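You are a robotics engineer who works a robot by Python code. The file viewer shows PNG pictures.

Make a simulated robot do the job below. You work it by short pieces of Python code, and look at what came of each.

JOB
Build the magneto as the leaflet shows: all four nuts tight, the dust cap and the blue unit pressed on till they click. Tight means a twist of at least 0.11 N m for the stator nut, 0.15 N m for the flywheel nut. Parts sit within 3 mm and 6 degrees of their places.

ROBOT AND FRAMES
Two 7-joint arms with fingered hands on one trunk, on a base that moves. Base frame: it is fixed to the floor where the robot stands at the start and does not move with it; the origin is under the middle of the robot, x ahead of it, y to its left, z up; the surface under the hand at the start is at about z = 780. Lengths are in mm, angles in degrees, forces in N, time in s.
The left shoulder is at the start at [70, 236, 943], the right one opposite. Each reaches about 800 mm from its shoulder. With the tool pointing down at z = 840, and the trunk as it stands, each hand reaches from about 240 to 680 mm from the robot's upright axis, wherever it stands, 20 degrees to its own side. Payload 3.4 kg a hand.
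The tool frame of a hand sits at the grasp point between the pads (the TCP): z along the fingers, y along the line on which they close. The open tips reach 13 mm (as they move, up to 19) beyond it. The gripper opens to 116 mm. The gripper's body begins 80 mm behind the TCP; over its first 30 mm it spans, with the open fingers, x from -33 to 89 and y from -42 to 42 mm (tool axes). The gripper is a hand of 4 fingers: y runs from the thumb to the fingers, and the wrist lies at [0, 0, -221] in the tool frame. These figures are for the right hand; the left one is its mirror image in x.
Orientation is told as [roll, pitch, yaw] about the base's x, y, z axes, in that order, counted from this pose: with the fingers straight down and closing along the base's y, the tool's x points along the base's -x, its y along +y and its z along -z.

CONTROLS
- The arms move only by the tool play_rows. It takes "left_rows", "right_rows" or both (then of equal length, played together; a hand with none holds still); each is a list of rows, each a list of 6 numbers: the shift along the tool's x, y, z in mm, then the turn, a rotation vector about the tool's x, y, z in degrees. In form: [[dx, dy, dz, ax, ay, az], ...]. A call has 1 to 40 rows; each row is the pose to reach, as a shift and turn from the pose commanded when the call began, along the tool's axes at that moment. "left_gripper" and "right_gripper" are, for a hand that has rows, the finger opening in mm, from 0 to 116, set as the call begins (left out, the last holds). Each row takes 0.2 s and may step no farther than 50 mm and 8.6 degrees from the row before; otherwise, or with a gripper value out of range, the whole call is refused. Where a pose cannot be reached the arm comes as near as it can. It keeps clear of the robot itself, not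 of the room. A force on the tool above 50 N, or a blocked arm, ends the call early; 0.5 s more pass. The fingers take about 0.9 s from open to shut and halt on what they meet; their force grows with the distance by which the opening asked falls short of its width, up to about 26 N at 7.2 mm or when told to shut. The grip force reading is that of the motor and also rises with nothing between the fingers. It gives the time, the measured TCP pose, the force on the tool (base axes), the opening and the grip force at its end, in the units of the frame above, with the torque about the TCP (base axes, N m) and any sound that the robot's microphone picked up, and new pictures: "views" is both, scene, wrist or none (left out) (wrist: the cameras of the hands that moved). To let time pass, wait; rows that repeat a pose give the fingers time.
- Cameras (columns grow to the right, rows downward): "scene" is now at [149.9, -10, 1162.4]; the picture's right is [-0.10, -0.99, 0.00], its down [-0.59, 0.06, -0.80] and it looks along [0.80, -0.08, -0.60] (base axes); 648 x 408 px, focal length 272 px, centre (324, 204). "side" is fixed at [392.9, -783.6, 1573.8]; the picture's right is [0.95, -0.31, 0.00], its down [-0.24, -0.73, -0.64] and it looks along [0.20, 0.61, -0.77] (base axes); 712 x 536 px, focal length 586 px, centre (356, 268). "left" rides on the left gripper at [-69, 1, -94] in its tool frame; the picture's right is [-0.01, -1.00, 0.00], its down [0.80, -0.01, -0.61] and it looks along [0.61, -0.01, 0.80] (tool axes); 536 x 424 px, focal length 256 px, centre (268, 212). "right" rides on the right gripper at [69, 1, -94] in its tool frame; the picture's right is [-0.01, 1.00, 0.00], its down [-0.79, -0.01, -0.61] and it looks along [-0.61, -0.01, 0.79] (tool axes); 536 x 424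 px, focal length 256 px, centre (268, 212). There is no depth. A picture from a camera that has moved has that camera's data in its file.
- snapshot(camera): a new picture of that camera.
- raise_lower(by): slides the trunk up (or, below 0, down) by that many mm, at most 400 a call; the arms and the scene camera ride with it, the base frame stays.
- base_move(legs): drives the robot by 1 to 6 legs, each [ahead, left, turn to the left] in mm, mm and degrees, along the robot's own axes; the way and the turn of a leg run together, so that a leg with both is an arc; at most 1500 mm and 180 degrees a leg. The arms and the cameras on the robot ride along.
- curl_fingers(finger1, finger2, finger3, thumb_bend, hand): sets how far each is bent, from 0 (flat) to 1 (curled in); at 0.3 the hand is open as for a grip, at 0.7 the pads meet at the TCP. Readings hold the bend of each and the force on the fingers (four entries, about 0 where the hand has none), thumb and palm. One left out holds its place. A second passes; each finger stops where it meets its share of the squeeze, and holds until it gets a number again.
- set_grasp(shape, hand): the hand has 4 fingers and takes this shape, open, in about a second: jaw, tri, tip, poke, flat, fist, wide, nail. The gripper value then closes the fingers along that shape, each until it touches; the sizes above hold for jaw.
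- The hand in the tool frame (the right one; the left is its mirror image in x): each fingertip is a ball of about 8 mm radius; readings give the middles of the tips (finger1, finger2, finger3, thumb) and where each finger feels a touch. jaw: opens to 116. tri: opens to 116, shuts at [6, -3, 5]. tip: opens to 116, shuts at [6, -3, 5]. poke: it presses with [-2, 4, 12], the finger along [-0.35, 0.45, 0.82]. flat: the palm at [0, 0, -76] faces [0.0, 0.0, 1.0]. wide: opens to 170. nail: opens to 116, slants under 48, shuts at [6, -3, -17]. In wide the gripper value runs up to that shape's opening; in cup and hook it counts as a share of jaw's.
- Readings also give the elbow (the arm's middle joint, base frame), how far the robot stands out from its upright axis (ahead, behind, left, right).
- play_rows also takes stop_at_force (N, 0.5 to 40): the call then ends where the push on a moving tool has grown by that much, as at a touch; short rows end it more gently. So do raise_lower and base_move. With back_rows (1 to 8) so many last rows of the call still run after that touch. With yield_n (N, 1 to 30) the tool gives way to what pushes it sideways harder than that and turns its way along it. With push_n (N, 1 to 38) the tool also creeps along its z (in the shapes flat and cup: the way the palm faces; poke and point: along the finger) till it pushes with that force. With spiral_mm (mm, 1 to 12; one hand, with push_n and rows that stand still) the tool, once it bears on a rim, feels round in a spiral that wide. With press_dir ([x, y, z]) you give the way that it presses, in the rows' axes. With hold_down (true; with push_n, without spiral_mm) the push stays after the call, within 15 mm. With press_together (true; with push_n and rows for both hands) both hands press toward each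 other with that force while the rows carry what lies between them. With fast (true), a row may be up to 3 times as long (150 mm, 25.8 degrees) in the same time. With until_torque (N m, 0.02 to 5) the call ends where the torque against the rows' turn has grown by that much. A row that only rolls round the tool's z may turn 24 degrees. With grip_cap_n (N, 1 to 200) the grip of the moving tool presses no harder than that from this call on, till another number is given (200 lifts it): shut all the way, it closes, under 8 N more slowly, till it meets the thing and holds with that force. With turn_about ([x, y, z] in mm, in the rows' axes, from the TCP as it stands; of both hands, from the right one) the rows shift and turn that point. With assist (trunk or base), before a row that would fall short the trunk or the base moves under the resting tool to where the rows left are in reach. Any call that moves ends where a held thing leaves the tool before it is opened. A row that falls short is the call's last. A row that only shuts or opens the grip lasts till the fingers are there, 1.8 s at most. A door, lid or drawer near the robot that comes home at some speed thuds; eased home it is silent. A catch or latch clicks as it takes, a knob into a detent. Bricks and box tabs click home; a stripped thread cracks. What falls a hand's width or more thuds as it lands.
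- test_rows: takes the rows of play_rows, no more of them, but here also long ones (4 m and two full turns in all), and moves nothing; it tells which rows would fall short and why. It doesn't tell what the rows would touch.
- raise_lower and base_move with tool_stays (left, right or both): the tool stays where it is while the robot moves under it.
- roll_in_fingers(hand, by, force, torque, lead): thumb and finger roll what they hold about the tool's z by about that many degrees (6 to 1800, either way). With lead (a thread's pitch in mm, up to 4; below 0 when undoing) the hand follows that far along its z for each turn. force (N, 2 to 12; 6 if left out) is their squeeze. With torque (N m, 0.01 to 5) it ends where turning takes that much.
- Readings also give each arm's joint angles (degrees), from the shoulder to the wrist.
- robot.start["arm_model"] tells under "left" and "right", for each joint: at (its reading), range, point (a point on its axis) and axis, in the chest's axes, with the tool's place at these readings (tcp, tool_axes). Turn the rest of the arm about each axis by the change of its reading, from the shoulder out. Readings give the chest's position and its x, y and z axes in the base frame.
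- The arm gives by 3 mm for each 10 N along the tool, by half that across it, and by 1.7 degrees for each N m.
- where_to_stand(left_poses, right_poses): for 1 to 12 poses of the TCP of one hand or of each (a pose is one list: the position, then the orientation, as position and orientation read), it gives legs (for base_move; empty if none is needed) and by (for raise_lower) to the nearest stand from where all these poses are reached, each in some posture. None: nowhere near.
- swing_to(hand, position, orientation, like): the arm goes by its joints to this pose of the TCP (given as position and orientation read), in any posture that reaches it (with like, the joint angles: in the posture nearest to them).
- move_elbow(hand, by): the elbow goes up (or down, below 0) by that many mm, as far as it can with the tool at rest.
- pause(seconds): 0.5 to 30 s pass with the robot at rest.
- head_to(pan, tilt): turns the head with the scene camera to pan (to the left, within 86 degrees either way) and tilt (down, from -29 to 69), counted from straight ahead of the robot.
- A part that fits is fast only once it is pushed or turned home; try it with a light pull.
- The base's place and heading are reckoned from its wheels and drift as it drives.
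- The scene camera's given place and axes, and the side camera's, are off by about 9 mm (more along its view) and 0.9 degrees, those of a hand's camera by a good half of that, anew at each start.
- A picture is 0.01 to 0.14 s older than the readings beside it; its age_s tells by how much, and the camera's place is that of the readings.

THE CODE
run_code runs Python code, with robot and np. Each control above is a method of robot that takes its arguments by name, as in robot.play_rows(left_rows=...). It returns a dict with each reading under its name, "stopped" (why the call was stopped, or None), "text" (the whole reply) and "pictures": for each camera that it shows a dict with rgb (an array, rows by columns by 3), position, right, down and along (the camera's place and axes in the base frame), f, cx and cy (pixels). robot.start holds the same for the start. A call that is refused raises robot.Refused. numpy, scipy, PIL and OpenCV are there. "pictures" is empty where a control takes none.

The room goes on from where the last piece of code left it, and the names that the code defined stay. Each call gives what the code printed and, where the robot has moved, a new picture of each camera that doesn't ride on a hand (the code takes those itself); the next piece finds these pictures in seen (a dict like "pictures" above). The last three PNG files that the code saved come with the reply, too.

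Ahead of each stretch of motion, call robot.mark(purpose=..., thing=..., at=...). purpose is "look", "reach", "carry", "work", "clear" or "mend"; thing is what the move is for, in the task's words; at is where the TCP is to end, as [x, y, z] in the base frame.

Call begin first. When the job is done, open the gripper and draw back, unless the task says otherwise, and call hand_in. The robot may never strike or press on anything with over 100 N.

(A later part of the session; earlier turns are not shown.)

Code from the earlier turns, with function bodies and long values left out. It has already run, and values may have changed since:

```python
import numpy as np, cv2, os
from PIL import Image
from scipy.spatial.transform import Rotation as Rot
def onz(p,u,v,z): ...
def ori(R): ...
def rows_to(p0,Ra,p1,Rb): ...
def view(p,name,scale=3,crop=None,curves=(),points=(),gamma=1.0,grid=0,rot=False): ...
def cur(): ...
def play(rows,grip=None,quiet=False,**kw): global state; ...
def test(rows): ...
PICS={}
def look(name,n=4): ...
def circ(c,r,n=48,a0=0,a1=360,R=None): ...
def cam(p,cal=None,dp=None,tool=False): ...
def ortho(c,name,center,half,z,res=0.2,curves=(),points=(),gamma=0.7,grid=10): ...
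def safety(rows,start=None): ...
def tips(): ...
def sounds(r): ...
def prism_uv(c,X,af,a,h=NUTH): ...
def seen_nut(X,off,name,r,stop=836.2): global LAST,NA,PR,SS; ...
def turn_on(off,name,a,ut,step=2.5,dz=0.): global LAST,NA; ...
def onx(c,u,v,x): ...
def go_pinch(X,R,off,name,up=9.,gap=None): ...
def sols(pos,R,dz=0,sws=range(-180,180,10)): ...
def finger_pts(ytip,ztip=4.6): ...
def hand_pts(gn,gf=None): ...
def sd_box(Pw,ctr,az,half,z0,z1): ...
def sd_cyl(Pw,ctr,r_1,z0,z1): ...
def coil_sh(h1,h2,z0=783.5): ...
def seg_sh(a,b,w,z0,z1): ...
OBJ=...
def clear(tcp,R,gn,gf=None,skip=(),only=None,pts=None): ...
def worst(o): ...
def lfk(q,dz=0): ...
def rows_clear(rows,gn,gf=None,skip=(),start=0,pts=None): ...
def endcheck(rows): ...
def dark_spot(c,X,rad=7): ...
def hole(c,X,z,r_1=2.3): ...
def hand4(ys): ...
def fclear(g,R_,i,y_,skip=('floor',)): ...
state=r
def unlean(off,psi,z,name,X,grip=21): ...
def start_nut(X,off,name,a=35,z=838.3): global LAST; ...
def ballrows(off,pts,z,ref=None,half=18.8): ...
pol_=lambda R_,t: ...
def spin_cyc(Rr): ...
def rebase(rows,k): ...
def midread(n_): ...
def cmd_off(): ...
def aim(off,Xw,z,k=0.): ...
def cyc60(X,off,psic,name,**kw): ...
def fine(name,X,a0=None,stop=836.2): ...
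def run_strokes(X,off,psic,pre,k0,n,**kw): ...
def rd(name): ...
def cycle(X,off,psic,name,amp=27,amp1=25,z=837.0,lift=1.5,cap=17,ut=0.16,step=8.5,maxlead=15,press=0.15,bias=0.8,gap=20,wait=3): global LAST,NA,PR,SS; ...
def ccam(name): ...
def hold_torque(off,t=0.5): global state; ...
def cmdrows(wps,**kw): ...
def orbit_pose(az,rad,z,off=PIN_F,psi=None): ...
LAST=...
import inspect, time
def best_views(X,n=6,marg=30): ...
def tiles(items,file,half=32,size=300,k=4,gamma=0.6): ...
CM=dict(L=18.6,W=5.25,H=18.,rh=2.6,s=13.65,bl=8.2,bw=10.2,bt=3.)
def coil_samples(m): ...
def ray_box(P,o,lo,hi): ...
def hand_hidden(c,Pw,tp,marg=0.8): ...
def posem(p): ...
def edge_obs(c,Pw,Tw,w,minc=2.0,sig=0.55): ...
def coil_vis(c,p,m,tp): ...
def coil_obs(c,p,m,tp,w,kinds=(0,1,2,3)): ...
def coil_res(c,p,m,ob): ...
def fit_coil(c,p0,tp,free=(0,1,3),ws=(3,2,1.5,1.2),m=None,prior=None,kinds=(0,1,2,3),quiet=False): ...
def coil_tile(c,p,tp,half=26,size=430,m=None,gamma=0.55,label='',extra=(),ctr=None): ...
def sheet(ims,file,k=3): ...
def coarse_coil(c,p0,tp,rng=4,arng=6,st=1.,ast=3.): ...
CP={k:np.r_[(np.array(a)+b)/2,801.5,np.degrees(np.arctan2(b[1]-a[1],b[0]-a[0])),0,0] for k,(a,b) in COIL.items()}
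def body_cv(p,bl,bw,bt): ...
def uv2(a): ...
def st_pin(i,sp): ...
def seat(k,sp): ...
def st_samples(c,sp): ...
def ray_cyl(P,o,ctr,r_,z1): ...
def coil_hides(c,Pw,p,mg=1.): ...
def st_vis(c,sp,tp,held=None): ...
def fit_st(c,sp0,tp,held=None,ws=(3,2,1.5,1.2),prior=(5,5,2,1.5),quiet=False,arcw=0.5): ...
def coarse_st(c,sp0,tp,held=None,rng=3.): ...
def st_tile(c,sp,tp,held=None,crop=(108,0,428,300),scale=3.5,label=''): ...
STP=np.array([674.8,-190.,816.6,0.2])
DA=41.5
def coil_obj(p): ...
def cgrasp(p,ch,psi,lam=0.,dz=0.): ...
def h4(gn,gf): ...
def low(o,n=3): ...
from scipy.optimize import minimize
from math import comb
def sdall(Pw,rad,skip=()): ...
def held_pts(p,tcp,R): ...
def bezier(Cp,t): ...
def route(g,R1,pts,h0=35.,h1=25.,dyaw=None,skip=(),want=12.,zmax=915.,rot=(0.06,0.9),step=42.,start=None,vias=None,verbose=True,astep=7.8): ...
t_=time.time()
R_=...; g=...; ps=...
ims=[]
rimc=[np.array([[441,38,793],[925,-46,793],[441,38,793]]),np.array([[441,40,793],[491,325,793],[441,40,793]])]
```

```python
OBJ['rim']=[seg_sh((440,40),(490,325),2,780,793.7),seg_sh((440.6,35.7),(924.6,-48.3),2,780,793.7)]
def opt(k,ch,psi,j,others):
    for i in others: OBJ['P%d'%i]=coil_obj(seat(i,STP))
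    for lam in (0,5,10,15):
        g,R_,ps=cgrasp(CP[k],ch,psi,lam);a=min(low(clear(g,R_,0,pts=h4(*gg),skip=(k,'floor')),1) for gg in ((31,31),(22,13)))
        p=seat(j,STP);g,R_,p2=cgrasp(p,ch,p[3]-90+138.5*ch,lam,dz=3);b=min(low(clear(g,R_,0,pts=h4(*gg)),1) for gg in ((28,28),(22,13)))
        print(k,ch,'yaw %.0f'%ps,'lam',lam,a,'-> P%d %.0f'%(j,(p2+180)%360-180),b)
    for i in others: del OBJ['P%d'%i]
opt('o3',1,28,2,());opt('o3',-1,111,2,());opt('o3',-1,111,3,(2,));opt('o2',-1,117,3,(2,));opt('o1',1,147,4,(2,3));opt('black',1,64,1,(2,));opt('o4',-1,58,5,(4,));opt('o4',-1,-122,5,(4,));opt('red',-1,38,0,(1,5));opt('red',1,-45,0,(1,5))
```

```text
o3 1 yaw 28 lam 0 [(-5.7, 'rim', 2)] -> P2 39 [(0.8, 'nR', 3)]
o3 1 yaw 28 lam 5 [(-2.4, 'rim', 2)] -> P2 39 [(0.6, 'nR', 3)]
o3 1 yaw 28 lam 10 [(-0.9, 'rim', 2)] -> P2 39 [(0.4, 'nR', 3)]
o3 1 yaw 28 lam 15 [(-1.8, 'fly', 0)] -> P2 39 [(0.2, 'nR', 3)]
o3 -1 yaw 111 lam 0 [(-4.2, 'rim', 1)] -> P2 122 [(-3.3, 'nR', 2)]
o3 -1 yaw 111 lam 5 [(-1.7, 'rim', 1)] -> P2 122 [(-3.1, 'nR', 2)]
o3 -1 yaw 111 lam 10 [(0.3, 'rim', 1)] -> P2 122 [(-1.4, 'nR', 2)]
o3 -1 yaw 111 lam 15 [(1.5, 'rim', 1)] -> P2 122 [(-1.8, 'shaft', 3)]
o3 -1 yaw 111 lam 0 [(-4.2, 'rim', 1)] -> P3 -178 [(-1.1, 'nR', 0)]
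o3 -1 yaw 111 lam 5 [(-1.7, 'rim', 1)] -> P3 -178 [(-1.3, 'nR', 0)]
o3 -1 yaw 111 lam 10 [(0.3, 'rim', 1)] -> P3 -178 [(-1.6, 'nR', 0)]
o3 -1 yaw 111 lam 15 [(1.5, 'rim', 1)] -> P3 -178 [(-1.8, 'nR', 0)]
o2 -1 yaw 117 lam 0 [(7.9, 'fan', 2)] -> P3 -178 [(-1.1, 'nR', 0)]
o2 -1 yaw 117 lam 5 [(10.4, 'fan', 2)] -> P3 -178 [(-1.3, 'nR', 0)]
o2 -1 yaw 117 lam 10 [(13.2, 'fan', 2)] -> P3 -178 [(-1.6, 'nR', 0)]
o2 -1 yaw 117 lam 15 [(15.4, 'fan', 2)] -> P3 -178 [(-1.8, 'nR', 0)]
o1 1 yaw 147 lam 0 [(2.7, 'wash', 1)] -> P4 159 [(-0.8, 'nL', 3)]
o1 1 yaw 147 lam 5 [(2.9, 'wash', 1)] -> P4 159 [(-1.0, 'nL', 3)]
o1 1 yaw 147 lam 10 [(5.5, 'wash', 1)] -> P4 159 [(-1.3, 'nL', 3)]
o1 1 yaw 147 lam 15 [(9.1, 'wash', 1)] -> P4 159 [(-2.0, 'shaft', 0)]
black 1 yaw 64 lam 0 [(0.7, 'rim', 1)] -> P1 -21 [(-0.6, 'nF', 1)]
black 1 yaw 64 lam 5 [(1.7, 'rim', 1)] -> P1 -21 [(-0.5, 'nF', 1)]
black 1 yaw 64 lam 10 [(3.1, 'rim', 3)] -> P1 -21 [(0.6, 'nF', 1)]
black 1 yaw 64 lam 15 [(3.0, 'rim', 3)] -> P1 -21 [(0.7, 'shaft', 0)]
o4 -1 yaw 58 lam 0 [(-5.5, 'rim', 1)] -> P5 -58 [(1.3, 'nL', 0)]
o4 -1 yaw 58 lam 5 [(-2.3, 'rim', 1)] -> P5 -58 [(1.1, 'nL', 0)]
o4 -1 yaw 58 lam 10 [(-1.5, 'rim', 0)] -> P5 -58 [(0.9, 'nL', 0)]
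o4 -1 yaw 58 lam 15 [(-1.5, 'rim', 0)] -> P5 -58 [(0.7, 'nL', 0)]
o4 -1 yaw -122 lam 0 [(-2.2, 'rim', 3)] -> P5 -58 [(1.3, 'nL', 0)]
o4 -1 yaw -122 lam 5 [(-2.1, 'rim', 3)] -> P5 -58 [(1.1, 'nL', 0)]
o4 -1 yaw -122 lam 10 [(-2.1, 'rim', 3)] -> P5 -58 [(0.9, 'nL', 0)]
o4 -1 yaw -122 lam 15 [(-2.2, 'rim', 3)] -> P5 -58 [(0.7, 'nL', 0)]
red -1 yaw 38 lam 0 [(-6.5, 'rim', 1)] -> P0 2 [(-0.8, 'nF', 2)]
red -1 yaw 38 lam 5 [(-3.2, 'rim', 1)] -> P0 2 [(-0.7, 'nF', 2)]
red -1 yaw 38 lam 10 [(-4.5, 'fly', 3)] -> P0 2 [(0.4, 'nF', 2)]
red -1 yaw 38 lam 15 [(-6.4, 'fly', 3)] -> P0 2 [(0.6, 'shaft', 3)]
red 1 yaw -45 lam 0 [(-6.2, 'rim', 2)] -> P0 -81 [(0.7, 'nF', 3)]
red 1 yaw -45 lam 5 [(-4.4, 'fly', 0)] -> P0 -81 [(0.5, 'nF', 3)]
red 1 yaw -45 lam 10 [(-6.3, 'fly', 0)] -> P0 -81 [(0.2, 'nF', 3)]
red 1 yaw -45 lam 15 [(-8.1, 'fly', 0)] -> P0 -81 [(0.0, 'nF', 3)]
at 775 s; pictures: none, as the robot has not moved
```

```python
DEP=3.2
def grid(k,ch,psi,lams=(0,4,8,10,12),og=29):
    for lam in lams:
        g,R_,ps=cgrasp(CP[k],ch,psi,lam)
        print(k,ch,'%.0f'%ps,'lam',lam,'open',low(clear(g,R_,0,pts=h4(og,og),skip=(k,'floor')),2),'idle',[(gf,)+low(clear(g,R_,0,pts=h4(22,gf),skip=(k,'floor')),1)[0][:2] for gf in (22,18,13,6,0)])
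grid('o3',1,28);grid('o3',-1,111);grid('o2',1,34);grid('o2',1,-146,(0,4))
```

```text
o3 1 28 lam 0 open [(-3.2, 'rim', 2), (1.7, 'fly', 0)] idle [(22, -5.1, 'rim'), (18, -5.5, 'rim'), (13, -5.4, 'rim'), (6, -5.0, 'rim'), (0, -3.6, 'rim')]
o3 1 28 lam 4 open [(-1.7, 'rim', 2), (1.0, 'fly', 0)] idle [(22, -2.8, 'rim'), (18, -2.9, 'rim'), (13, -2.7, 'rim'), (6, -2.4, 'rim'), (0, -1.5, 'rim')]
o3 1 28 lam 8 open [(0.2, 'fly', 0), (0.3, 'rim', 2)] idle [(22, -0.3, 'rim'), (18, -1.6, 'rim'), (13, -1.2, 'rim'), (6, -1.1, 'rim'), (0, -0.3, 'rim')]
o3 1 28 lam 10 open [(-0.2, 'fly', 0), (1.4, 'rim', 2)] idle [(22, 0.2, 'rim'), (18, -1.5, 'rim'), (13, -0.9, 'rim'), (6, -0.4, 'rim'), (0, 0.6, 'rim')]
o3 1 28 lam 12 open [(-0.6, 'fly', 0), (2.5, 'rim', 2)] idle [(22, 0.3, 'rim'), (18, -0.3, 'rim'), (13, -0.1, 'rim'), (6, 0.6, 'fly'), (0, 0.6, 'fly')]
o3 -1 111 lam 0 open [(-0.7, 'rim', 1), (18.3, 'black', 2)] idle [(22, -2.2, 'rim'), (18, -3.1, 'rim'), (13, -4.0, 'rim'), (6, -4.9, 'rim'), (0, -4.9, 'rim')]
o3 -1 111 lam 4 open [(0.3, 'rim', 1), (20.4, 'black', 2)] idle [(22, -0.8, 'rim'), (18, -1.4, 'rim'), (13, -2.0, 'rim'), (6, -2.4, 'rim'), (0, -2.3, 'rim')]
o3 -1 111 lam 8 open [(1.9, 'rim', 1), (22.6, 'black', 2)] idle [(22, 1.1, 'rim'), (18, 0.7, 'rim'), (13, 0.2, 'rim'), (6, -1.8, 'rim'), (0, -1.1, 'rim')]
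o3 -1 111 lam 10 open [(2.7, 'rim', 1), (23.3, 'fnut', 0)] idle [(22, 2.1, 'rim'), (18, 1.7, 'rim'), (13, 0.3, 'rim'), (6, -1.1, 'rim'), (0, -0.9, 'rim')]
o3 -1 111 lam 12 open [(3.7, 'rim', 1), (23.0, 'fnut', 0)] idle [(22, 2.9, 'rim'), (18, 1.8, 'rim'), (13, 0.4, 'rim'), (6, 0.1, 'rim'), (0, 0.3, 'rim')]
o2 1 34 lam 0 open [(-5.4, 'fly', 1), (18.7, 'black', 2)] idle [(22, -4.2, 'fly'), (18, -3.1, 'fly'), (13, -1.7, 'fly'), (6, -0.2, 'fly'), (0, 1.4, 'fly')]
o2 1 34 lam 4 open [(-4.4, 'fly', 1), (20.3, 'black', 2)] idle [(22, -2.4, 'fly'), (18, -1.4, 'fly'), (13, -0.2, 'fly'), (6, 1.6, 'fly'), (0, 3.1, 'fly')]
o2 1 34 lam 8 open [(-2.7, 'fly', 1), (21.9, 'black', 2)] idle [(22, -1.0, 'fly'), (18, 0.1, 'fly'), (13, 1.5, 'fly'), (6, 3.3, 'fly'), (0, 4.9, 'fly')]
o2 1 34 lam 10 open [(-2.2, 'fly', 1), (22.8, 'black', 2)] idle [(22, -0.2, 'fly'), (18, 0.9, 'fly'), (13, 2.3, 'fly'), (6, 4.1, 'fly'), (0, 5.8, 'fly')]
o2 1 34 lam 12 open [(-1.5, 'fly', 1), (23.7, 'black', 2)] idle [(22, 0.6, 'fly'), (18, 1.7, 'fly'), (13, 3.0, 'fly'), (6, 5.0, 'fly'), (0, 6.6, 'fly')]
o2 1 -146 lam 0 open [(3.6, 'fly', 3), (9.9, 'fan', 1)] idle [(22, 5.0, 'fly'), (18, 5.0, 'fly'), (13, 5.0, 'fly'), (6, 5.0, 'fly'), (0, 5.0, 'fly')]
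o2 1 -146 lam 4 open [(2.6, 'fly', 3), (11.6, 'fan', 1)] idle [(22, 4.0, 'fly'), (18, 4.0, 'fly'), (13, 4.0, 'fly'), (6, 4.0, 'fly'), (0, 4.0, 'fly')]
at 775 s; pictures: none, as the robot has not moved
```

```python
robot.mark(purpose="clear",thing="third stator nut",at=[711,-261,860])
r=play([[0.]*6]*2,grip=22,quiet=True);print(state['left_finger forces'],state['left_finger_gap'])
g,R_,ps=cgrasp(CP['o1'],1,-33)
rows=route(g+[0,0,28],R_,h4(31,31)[0],h0=55,skip=())
robot.mark(purpose="reach",thing="orange coil (first)",at=g.round().tolist())
if max(state['left_finger forces'])<1.5:
    r=play(rows[:2],quiet=True) if False else None
    r=play(rows,grip=25);sounds(r)
    look('c1a');c=ccam('c1a');tp=tips();p=coarse_coil(c,CP['o1'],tp);p=fit_coil(c,p,tp,free=(0,1,2,3));pz=fit_coil(c,np.r_[p[:2],799.3,p[3:]],tp)
    sheet([coil_tile(c,p,tp,size=530,half=40),view(c,None,scale=1.25,gamma=0.7)[:,:530]],'a.png')
```

```text
[0.0, 0.0, 0.0, 0.0, 0.1, 0.1] 22.1
route rows 16 slack -0.2 mid-clear 12.0 len 598 zmax 880 ends 4.5 16.4 safety (42, 147) every row is in reach mid [[757.0, -114.0, 879.0], [749.0, 53.0, 860.0], [726.0, 218.0, 842.0]]
stopped: None | clock 780.6 | position [717.4, 299.4, 827.4] | orientation [0.2, 0.0, -33.0] | ft_force [-0.4, 0.7, 0.3] | moment [-0.01, 0.01, 0.02] | finger_gap 24.9 | grasp_force 0.1 | joint angles [72.5, 116.5, -94.8, 60.9, -73.1, 76.0, -122.5] | elbow [418.4, 276.0, 1112.8]
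    left joints allow a turn about the tool's z of : [50.0, -300.0]
coil [734.23 291.14 801.54  98.98   0.     0.  ] n 106 med 0.34 sd [0.13 0.07 0.35 0.28]
coil [733.56 291.41 799.3   98.76   0.     0.  ] n 108 med 0.30 sd [0.05 0.05 0.19]
at 781 s; pictures: scene, side, a.png
```

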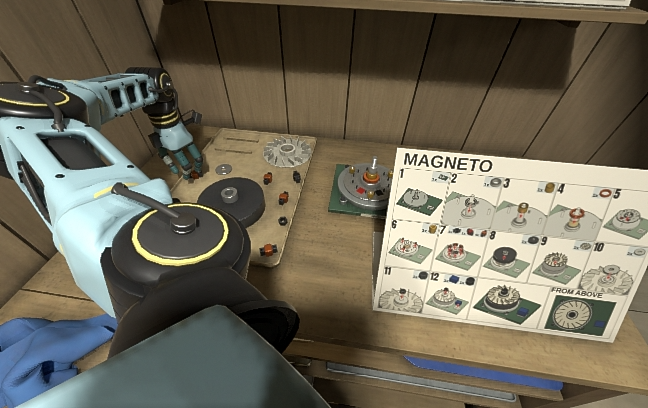

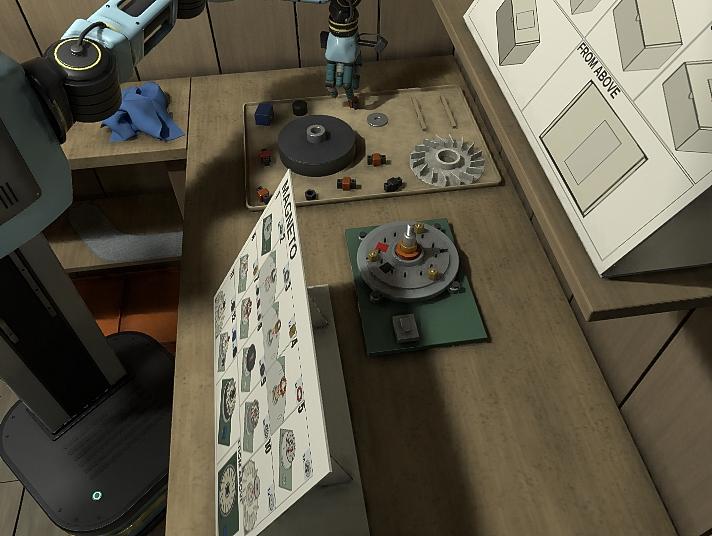

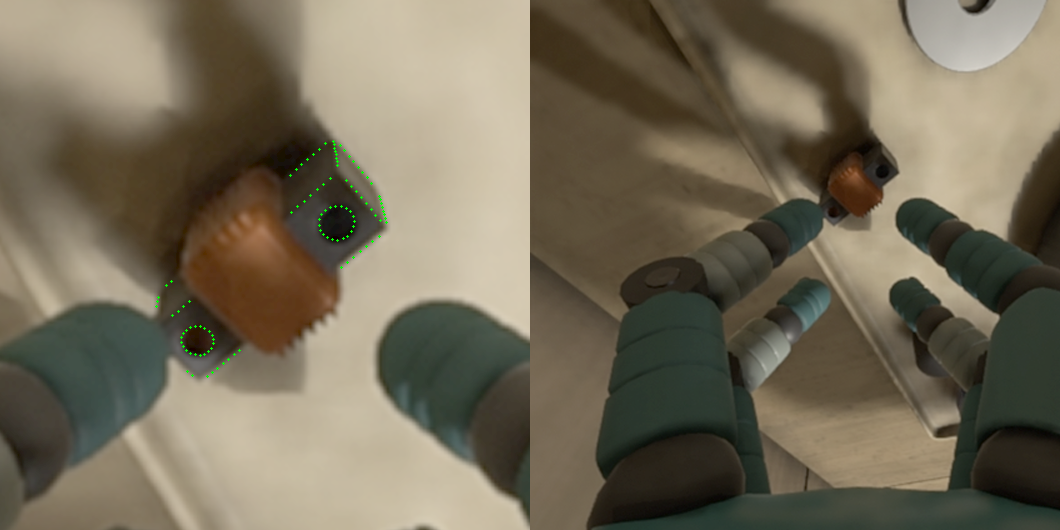

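```python
c=ccam('c1a')
for u,v in ((108,20),(200,152),(270,255),(322,335)): print(onz(c,u,v,793.5).round(1))
ortho(c,'a.png',(715,305),55,793.5,res=0.15,gamma=0.6);
a=onz(c,108,20,793.5);b=onz(c,322,335,793.5);print(np.degrees(np.arctan2(*(a-b)[1::-1])))
```

```text
[814.7 313.7 793.5]
[750.5 320.8 793.5]
[661.  332.  793.5]
[533.2 350.1 793.5]
-7.369234390170938
at 781 s; pictures: a.png
```

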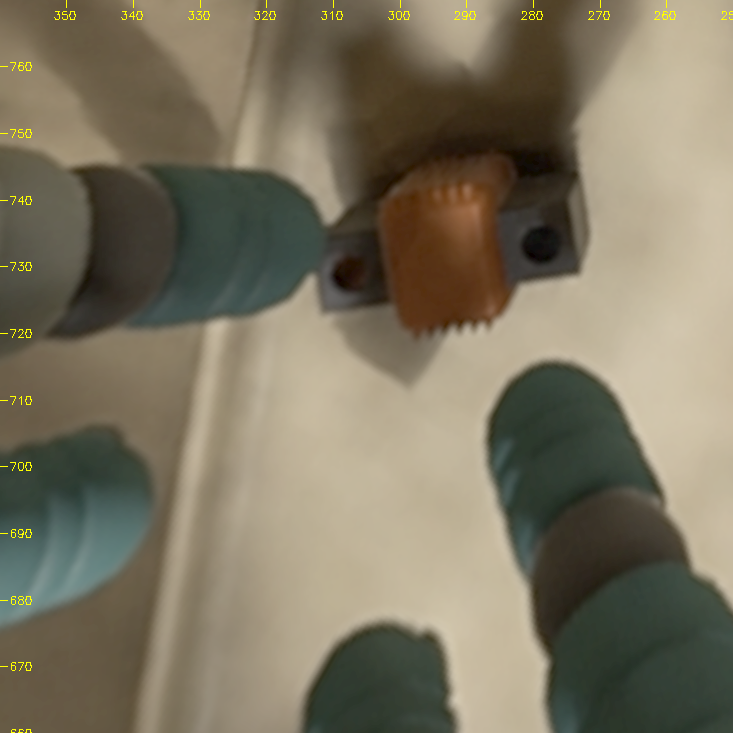

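```python
OBJ['rim'].append(seg_sh((500,365),(900,298),2,780,793.7))
print({k:v for k,v in state.items() if 'bend' in k},tips())
pc=np.r_[733.9,291.2,800.0,98.7,0,0];CP['o1']=pc;OBJ['o1']=coil_obj(pc)
g,R_,ps=cgrasp(pc,1,-33);print(g,ps,low(clear(g,R_,0,pts=h4(31,0),skip=('o1',)),3),low(clear(g,R_,0,pts=h4(31,4),skip=('o1',)),3))
r=robot.curl_fingers(finger1=0.6,thumb_bend=0.6,finger2=0.69,finger3=0.69,hand='left');state=r
print({k:v for k,v in state.items() if 'bend' in k},tips(),state['left_finger forces'])
```

```text
{'left_bend': [0.62, 0.61, 0.62, 0.62], 'right_bend': [0.3, 0.3, 0.3, 0.3]} [[-18.8  20.1   4.4]
 [ 19.1  20.    5.9]
 [ 20.1 -20.    4. ]
 [-18.9 -21.7   5.4]]
[718.02 301.08 801.5 ] -32.80000000000001 [(2.4, 'rim', 1), (2.8, 'floor', 0), (36.4, 'wash', 3)] [(1.0, 'rim', 1), (2.8, 'floor', 0), (36.4, 'wash', 3)]
{'left_bend': [0.6, 0.68, 0.69, 0.6], 'right_bend': [0.3, 0.3, 0.3, 0.3]} [[-19.7  22.2   4.4]
 [ 19.    9.5   4.7]
 [ 18.4  -9.4   5. ]
 [-18.8 -23.2   5. ]] [0.0, 0.1, 0.1, 0.0, 0.0, 0.0]
at 781 s; pictures: scene, side
```

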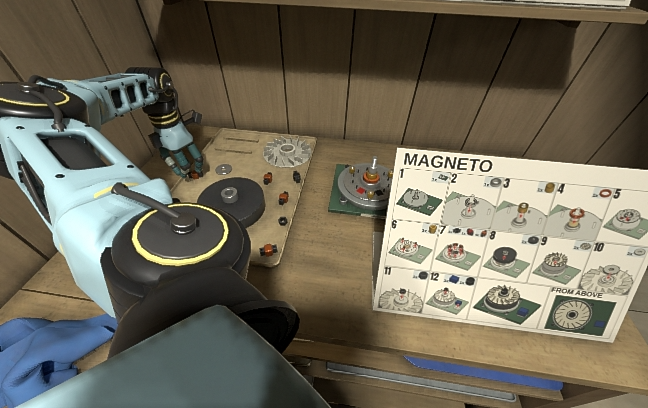

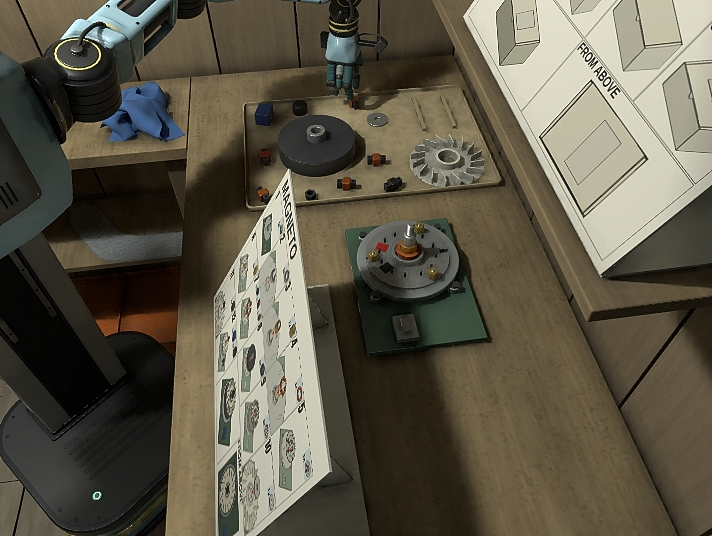

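```python
def down_to(g,R_,up=9.,grip=None,saf=3.):
    rows=cmdrows([(g+[0,0,up],R_,14),(g,R_,5)],ease=False);r=play(rows,grip=grip,stop_at_force=saf,quiet=True);sounds(r)
    print('t %.1f'%state['clock'],state['left_position'],state['left_ft_force'],state['left_finger forces'],r['stopped']);return r
def in_tool(c,p):
    o,R_=posem(p);Rt=c['R'].T@R_;ax=Rt[:,0]*np.sign(Rt[0,0]);return (c['R'].T@(o-c['tcp'])).round(2),round(float(np.degrees(np.arctan2(ax[1],ax[0]))),1),np.degrees(Rt[:2,2]).round(1)
r=down_to(g,R_)
look('c1b');c=ccam('c1b');tp=tips();p=fit_coil(c,coarse_coil(c,pc,tp,rng=2,arng=2,st=.5,ast=2),tp,free=(0,1,2,3));print(in_tool(c,p),tp)
sheet([coil_tile(c,p,tp,size=640,half=34)],'a.png')
```

```text
t 783.2 [718.2, 300.0, 800.7] [0.0, -0.2, -0.2] [0.1, 0.0, 0.1, 0.0, 0.0, 0.1] None
coil [734.02 290.85 802.67  99.18   0.     0.  ] n 112 med 0.19 sd [0.09 0.05 0.19 0.14]
(array([-19.14,   0.04,  -0.64]), 48.2, array([0.1, 0.2])) [[-19.7  22.2   4.4]
 [ 18.8   8.3   3.7]
 [ 18.4  -8.4   5.1]
 [-18.8 -23.2   5. ]]
at 783 s; pictures: scene, side, a.png
```

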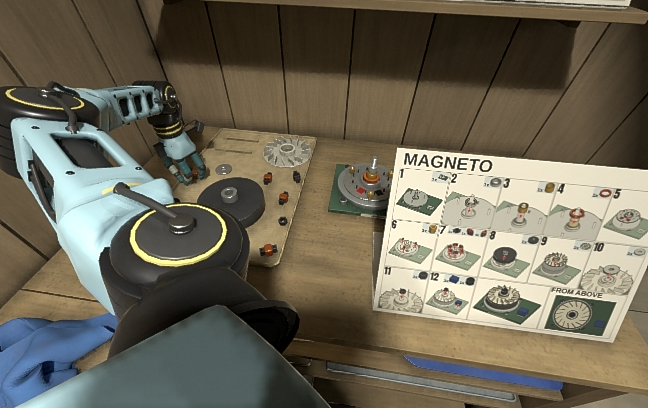

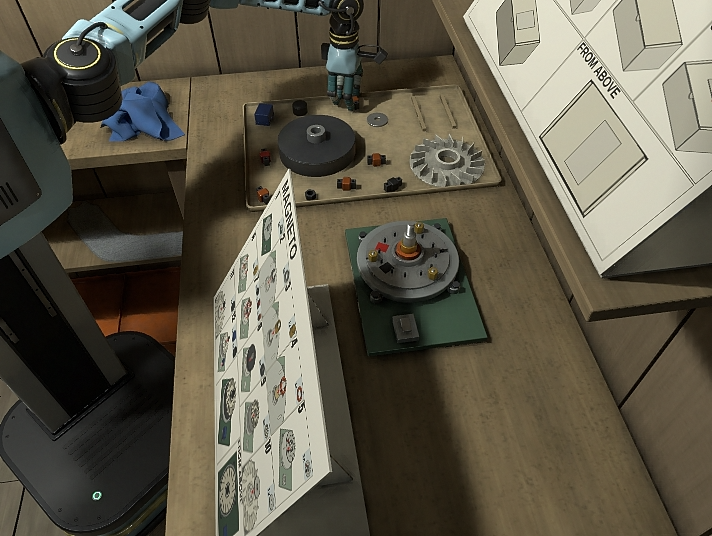

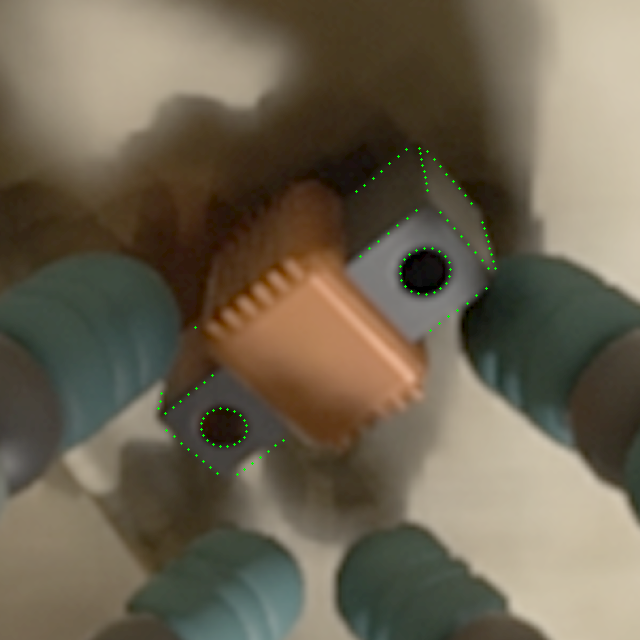

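```python
r=play([[0.]*6]*3,grip=0,grip_cap_n=12,quiet=True);print(state['left_finger forces'],tips(),state.get('left_touch'),state['left_ft_force'])
look('c1c');c=ccam('c1c');tp=tips();p=fit_coil(c,coarse_coil(c,p,tp,rng=2,arng=8,st=.5,ast=2),tp,free=(0,1,2,3,4,5));print(in_tool(c,p))
sheet([coil_tile(c,p,tp,size=640,half=34)],'a.png')
```

```text
[11.5, 0.2, 0.0, 0.1, 10.8, 0.0] [[-18.9  18.6   4.4]
 [ 18.6   6.3   3.9]
 [ 19.2  -5.    3.2]
 [-18.7 -17.3   4.6]] [[-19.5, 13.9, 4.2], None, None, [-17.0, -11.9, 4.4]] [0.4, -0.4, -0.1]
coil [734.36 291.84 803.24  98.33   1.09   0.62] n 100 med 0.19 sd [0.11 0.07 0.24 0.2  0.5  0.33]
(array([-18.71,   1.22,  -1.25]), 49.1, array([-0.3,  1.4]))
at 785 s; pictures: scene, side, a.png
```

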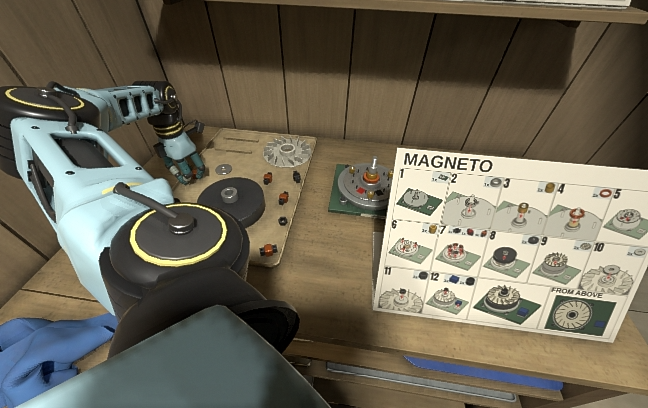

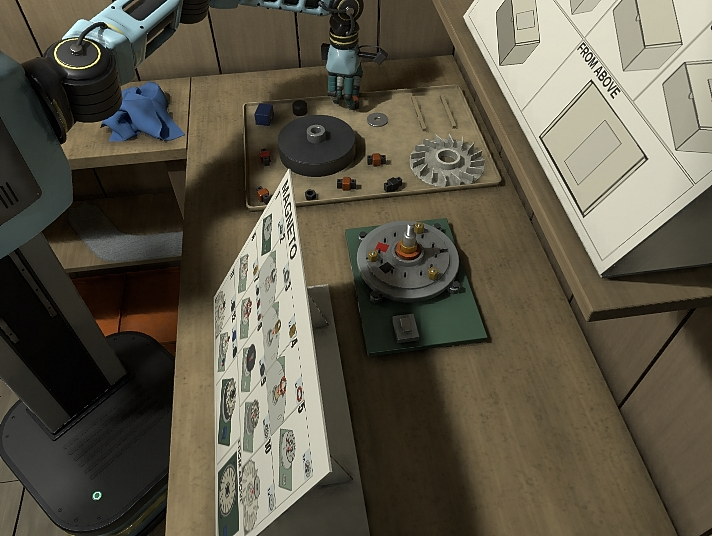

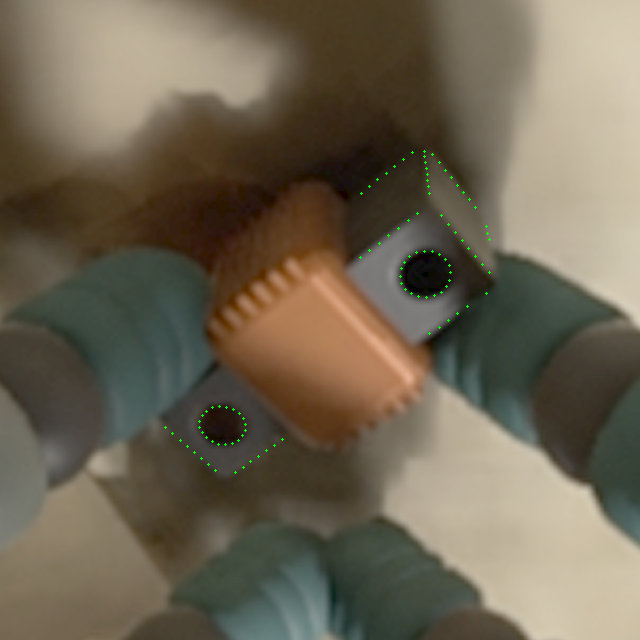

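```python
def place_pose(c,p,tgt,psi=None,level=False):
    """hand pose that brings the held coil p (seen by camera c) to the pose tgt"""
    y0=ori(c['R'])[2];dy=tgt[3]-p[3];ref=0 if psi is None else psi-y0;dy=ref+(dy-ref+90)%180-90
    o,Rc=posem(p);Rz_=Rot.from_euler('z',dy,degrees=True).as_matrix();b=o-Rc[:,2]*CM['H']
    if level: Rz_=Rz_@Rot.from_rotvec(np.cross(Rc[:,2],[0,0,1.])*level).as_matrix()
    return np.array(tgt[:3])-[0,0,CM['H']]-Rz_@(b-c['tcp']),Rz_@c['R'],dy
def carry_coil(k,j,psi,c,p,up=19.,gf=0,**kw):
    global HELD
    o,Rc=posem(p);HELD=(c['R'].T@(o-c['tcp']),c['R'].T@Rc);OBJ.pop(k,None)
    g,R1,dy=place_pose(c,p,seat(j,STP),psi);pts=np.vstack([h4(21,gf)[0],held_pts(p,c['tcp'],c['R'])])
    return route(g+[0,0,up],R1,pts,dyaw=dy,**kw),g
def held_now(c):
    o=c['tcp']+c['R']@HELD[0];e=Rot.from_matrix(c['R']@HELD[1]).as_euler('xyz',degrees=True);return np.r_[o,e[2],e[0],e[1]]
def see_place(name,j,sp0=None,file='a.png'):
    global LAST
    look(name,6);LAST=name;c=ccam(name);tp=tips();p0=held_now(c);p=coarse_coil(c,p0,tp,rng=1.5,arng=2,st=.5,ast=1);p[4:]=p0[4:]
    p=fit_coil(c,p,tp,free=(0,1,2,3,4,5),prior=(3,3,1.5,3,1,1));print(' in tool',in_tool(c,p))
    sp=coarse_st(c,STP if sp0 is None else sp0,tp,p,rng=3 if sp0 is None else 1);sp=fit_st(c,sp,tp,p)
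    tg=seat(j,sp);o,Rc=posem(p);print(' error: bottom',(o-Rc[:,2]*CM['H']-tg[:3]+[0,0,CM['H']]).round(2),'top',(o-tg[:3]).round(2),'yaw %.2f'%((p[3]-tg[3]+90)%180-90))
    Image.fromarray(st_tile(c,sp,tp,p,crop=(128,0,408,230),scale=4.5,label=name)).save(file);return c,p,sp
rows,g=carry_coil('o1',2,39,c,p,h0=60,h1=45,want=14)
robot.mark(purpose="carry",thing="orange coil (first) to its pin pair",at=g.round().tolist())
```

```text
route rows 17 slack -0.9 mid-clear 13.1 len 612 zmax 880 ends 2.9 6.4 safety (67, 40) every row is in reach mid [[677.0, 157.0, 855.0], [633.0, 3.0, 870.0], [610.0, -156.0, 879.0]]
at 785 s; pictures: scene, side
```

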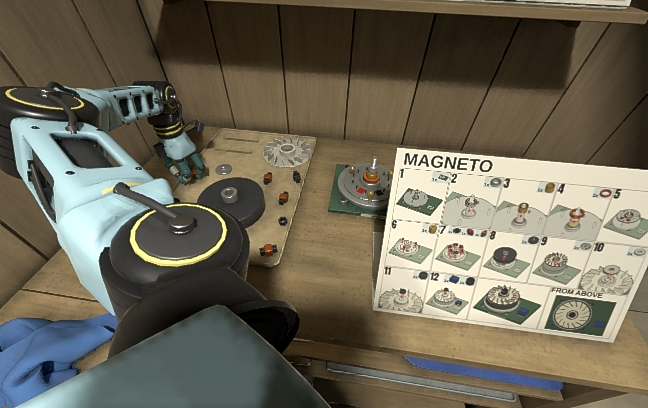

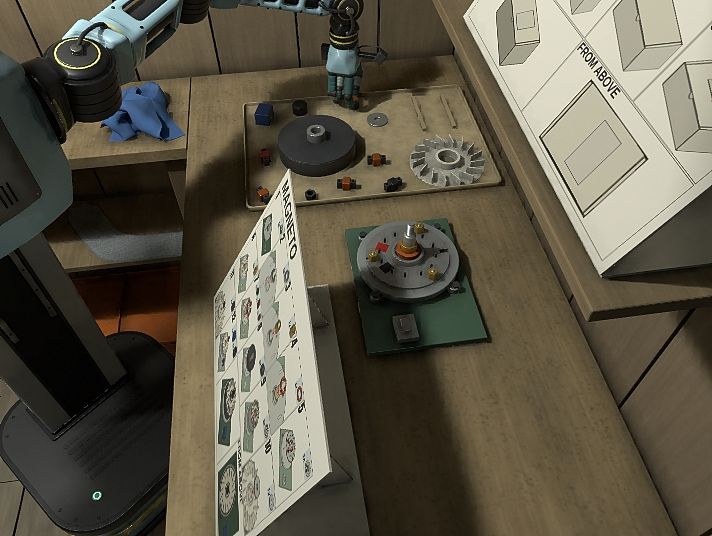

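```python
r=play(rows+[rows[-1]]);sounds(r);print(state['left_finger forces'])
c,p,sp=see_place('c1d',2)
```

```text
stopped: None | clock 788.5 | position [652.2, -248.2, 852.0] | orientation [0.2, 0.4, 39.6] | ft_force [-1.1, -0.4, -0.9] | moment [0.01, -0.02, -0.03] | finger_gap 12.7 | grasp_force 12.2 | joint angles [74.3, 56.3, -67.7, 69.0, -101.1, 95.2, 18.6] | elbow [519.4, 23.3, 1051.8]
    left_touch : [[-18.4, 13.3, 3.3], None, None, [-17.7, -12.6, 4.1]]
    left joints allow a turn about the tool's z of : [190.0, -150.0]
[12.8, 0.1, 0.0, 0.1, 12.0, 0.0]
coil [ 666.83 -234.45  854.51  169.4     1.72    3.05] n 94 med 0.25 sd [0.13 0.13 0.32 0.23 0.37 0.48]
 in tool (array([-19.33,   1.4 ,  -2.07]), 50.2, array([1. , 3.6]))
stator [ 674.73 -189.21  817.53   -0.29] med 0.20 sd [0.04 0.04 0.1  0.05] {0: 18, 2: 9, 5: 7, 6: 17, 7: 18, 11: 1, 12: 20}
 error: bottom [ 1.01  0.   21.31] top [ 0.28  0.62 21.28] yaw -0.49
at 789 s; pictures: scene, side, a.png
```

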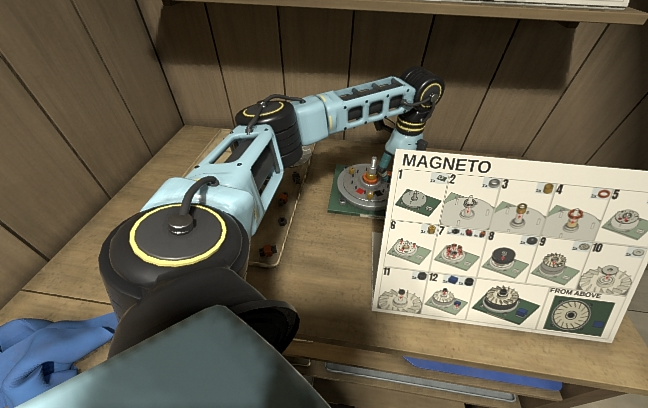

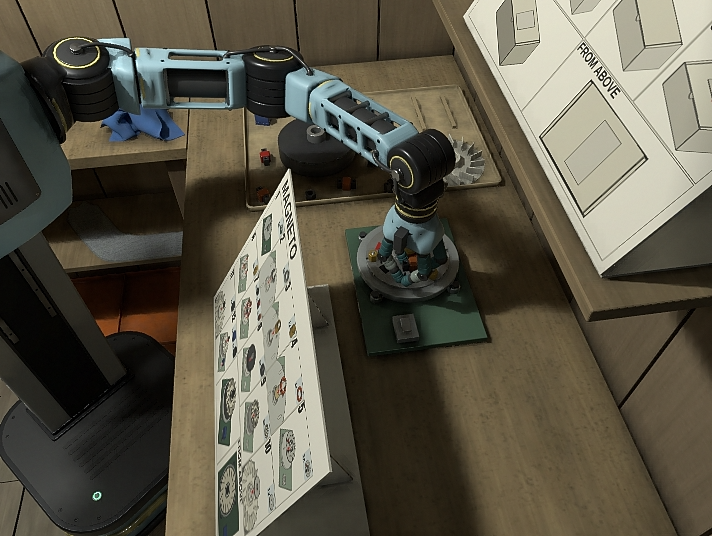

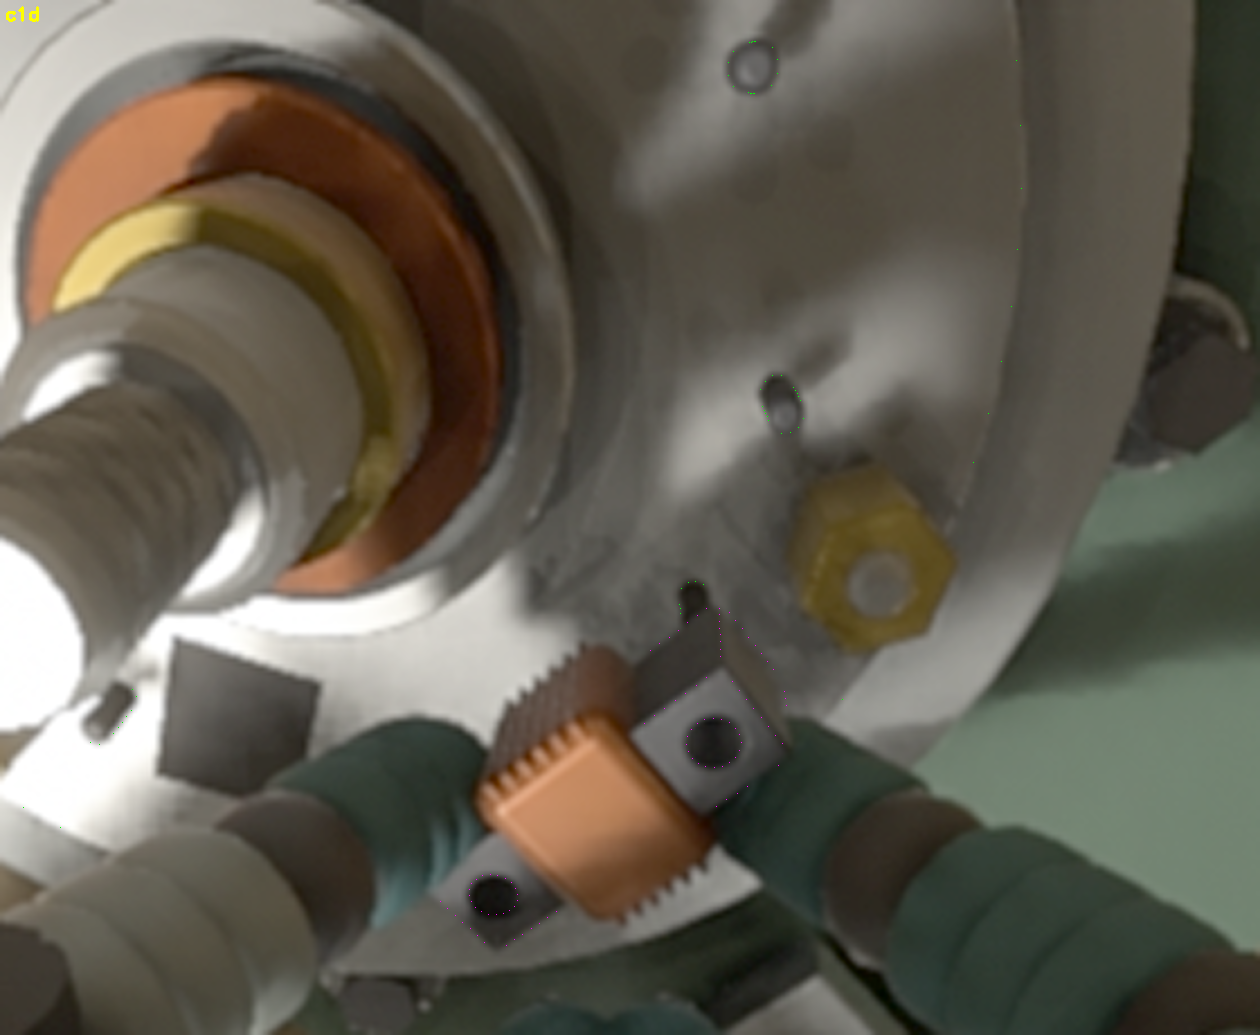

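```python
ims=[]
for nm in ('c1c','c1d'):
    c_=ccam(nm);tp=PICS[nm]['tips'];p0=held_now(c_);p0[4:]=0
    a=fit_coil(c_,p0,tp,free=(0,1,2,3));b=fit_coil(c_,a,tp,free=(0,1,2,3,4,5),ws=(1.5,1.2,1.2));print(in_tool(c_,a),in_tool(c_,b))
    ctr=c_['tcp']+c_['R']@np.array([-19,1,5.]);ims+=[coil_tile(c_,a,tp,size=620,half=24,ctr=ctr,label=nm+' level'),coil_tile(c_,b,tp,size=620,half=24,ctr=ctr,label=nm+' free')]
sheet(ims,'a.png',2)
```

```text
coil [734.31 291.78 803.2   98.08   0.     0.  ] n 99 med 0.24 sd [0.11 0.06 0.21 0.17]
coil [734.36 291.84 803.24  98.33   1.09   0.62] n 100 med 0.19 sd [0.11 0.07 0.24 0.2  0.5  0.33]
(array([-18.7 ,   1.14,  -1.21]), 49.3, array([0.1, 0.2])) (array([-18.71,   1.22,  -1.25]), 49.1, array([-0.3,  1.4]))
coil [ 666.71 -234.82  853.72  168.27    0.      0.  ] n 89 med 0.36 sd [0.14 0.13 0.31 0.18]
coil [ 666.85 -234.42  854.57  169.48    1.78    3.16] n 96 med 0.28 sd [0.13 0.12 0.32 0.24 0.41 0.48]
(array([-19.01,   1.19,  -1.28]), 51.3, array([0.3, 0.2])) (array([-19.37,   1.4 ,  -2.13]), 50.1, array([1. , 3.7]))
at 789 s; pictures: a.png
```

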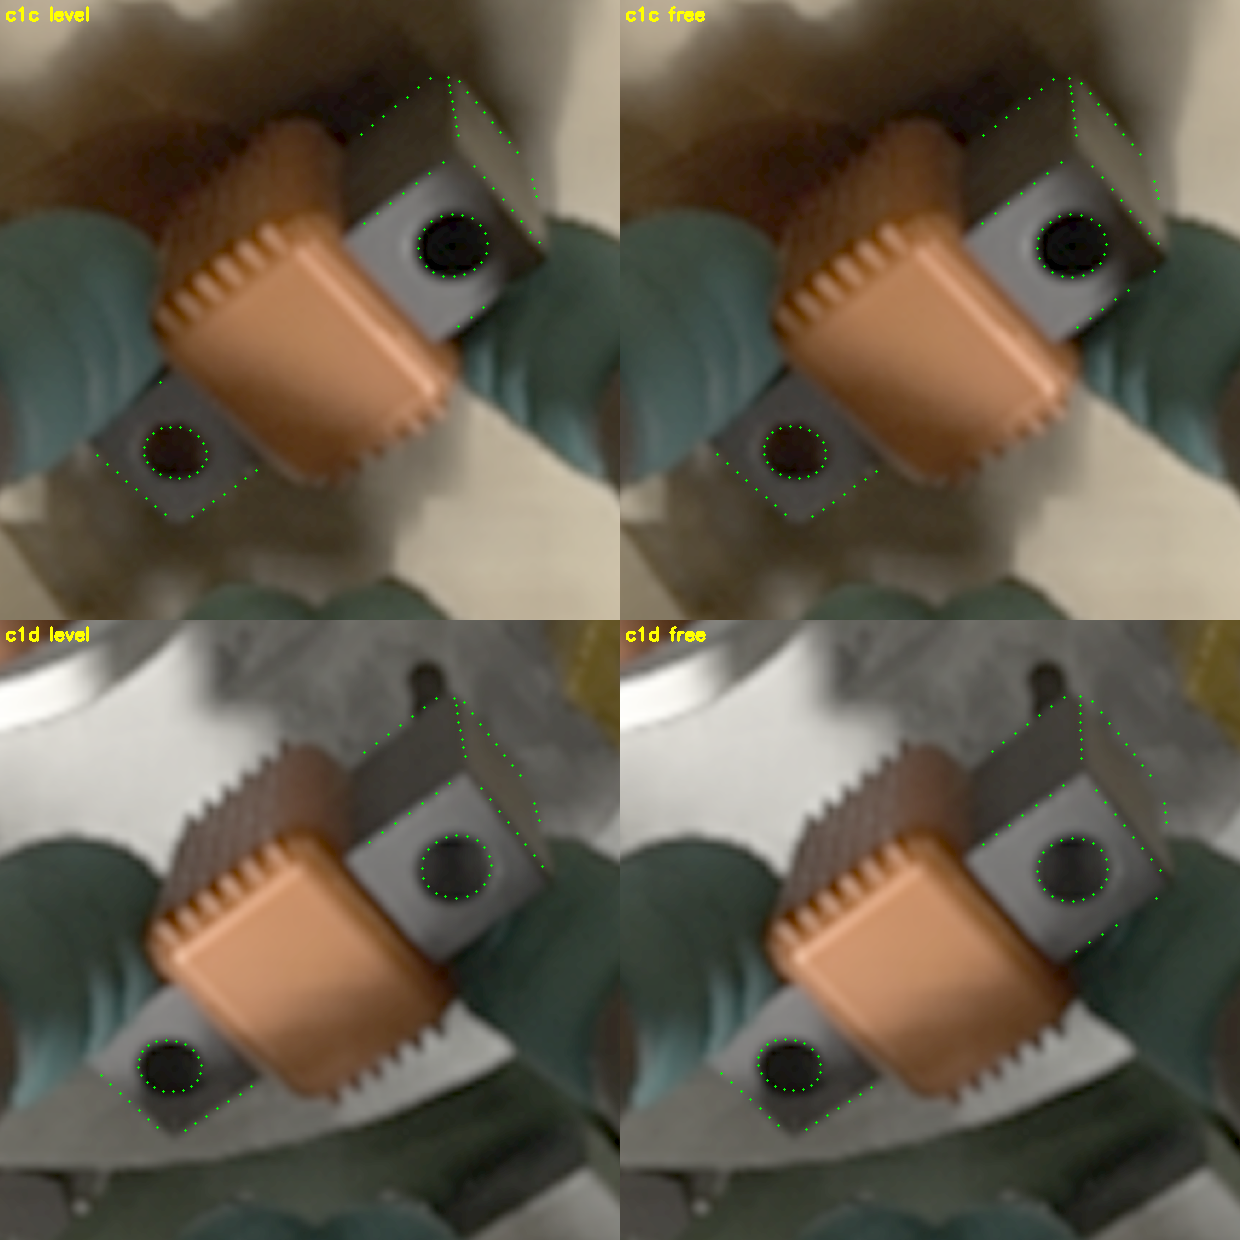

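```python
def insert(c,p,sp,j,end=2.,level=0.6,saf=2.5,sh=(0,0)):
    g,R1,dy=place_pose(c,p,seat(j,sp),level=level);g=g+np.r_[sh,0]
    Ra=cur()[1];R1=R1@c['R'].T@Ra
    rows=cmdrows([(g+[0,0,13],R1,8),(g+[0,0,11.5],R1,8),(g+[0,0,end],R1,3.3)],ease=False)
    print('clear at end',low(clear(g+[0,0,end],R1,0,pts=h4(21,0)),3),len(rows))
    r=play(rows+[rows[-1]],stop_at_force=saf,quiet=True);sounds(r)
    print('t %.1f'%state['clock'],'above seat %.1f'%(state['left_position'][2]-g[2]),state['left_ft_force'],state['left_moment'],state['left_finger forces'],r['stopped']);return r,g
r,g=insert(c,p,sp,2,end=2.5)
c,p,sp2=see_place('c1e',2,sp)
```

```text
clear at end [(1.2, 'nR', 3), (1.9, 'shaft', 3), (2.5, 'pins', 3)] 4
t 789.9 above seat 10.2 [1.2, 0.5, 0.1] [0.0, -0.01, -0.03] [13.3, 0.0, 0.0, 0.0, 13.0, 0.1] stopped in row 4 (left hand): the force on the tool changed by as much as was asked; the commanded pose now lies on the row's line, as far along as the tool got
coil [ 665.91 -235.77  843.47  169.41   -0.31    0.82] n 92 med 0.18 sd [0.1  0.11 0.28 0.2  0.32 0.29]
 in tool (array([-18.67,   1.25,  -1.25]), 50.7, array([1.1, 2.1]))
stator [ 674.81 -189.42  817.34   -0.12] med 0.19 sd [0.04 0.04 0.1  0.04] {0: 18, 2: 17, 6: 18, 7: 17, 12: 16}
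 error: bottom [-0.62 -0.43 10.43] top [-0.86 -0.47 10.43] yaw -0.65
at 790 s; pictures: scene, side, a.png
```

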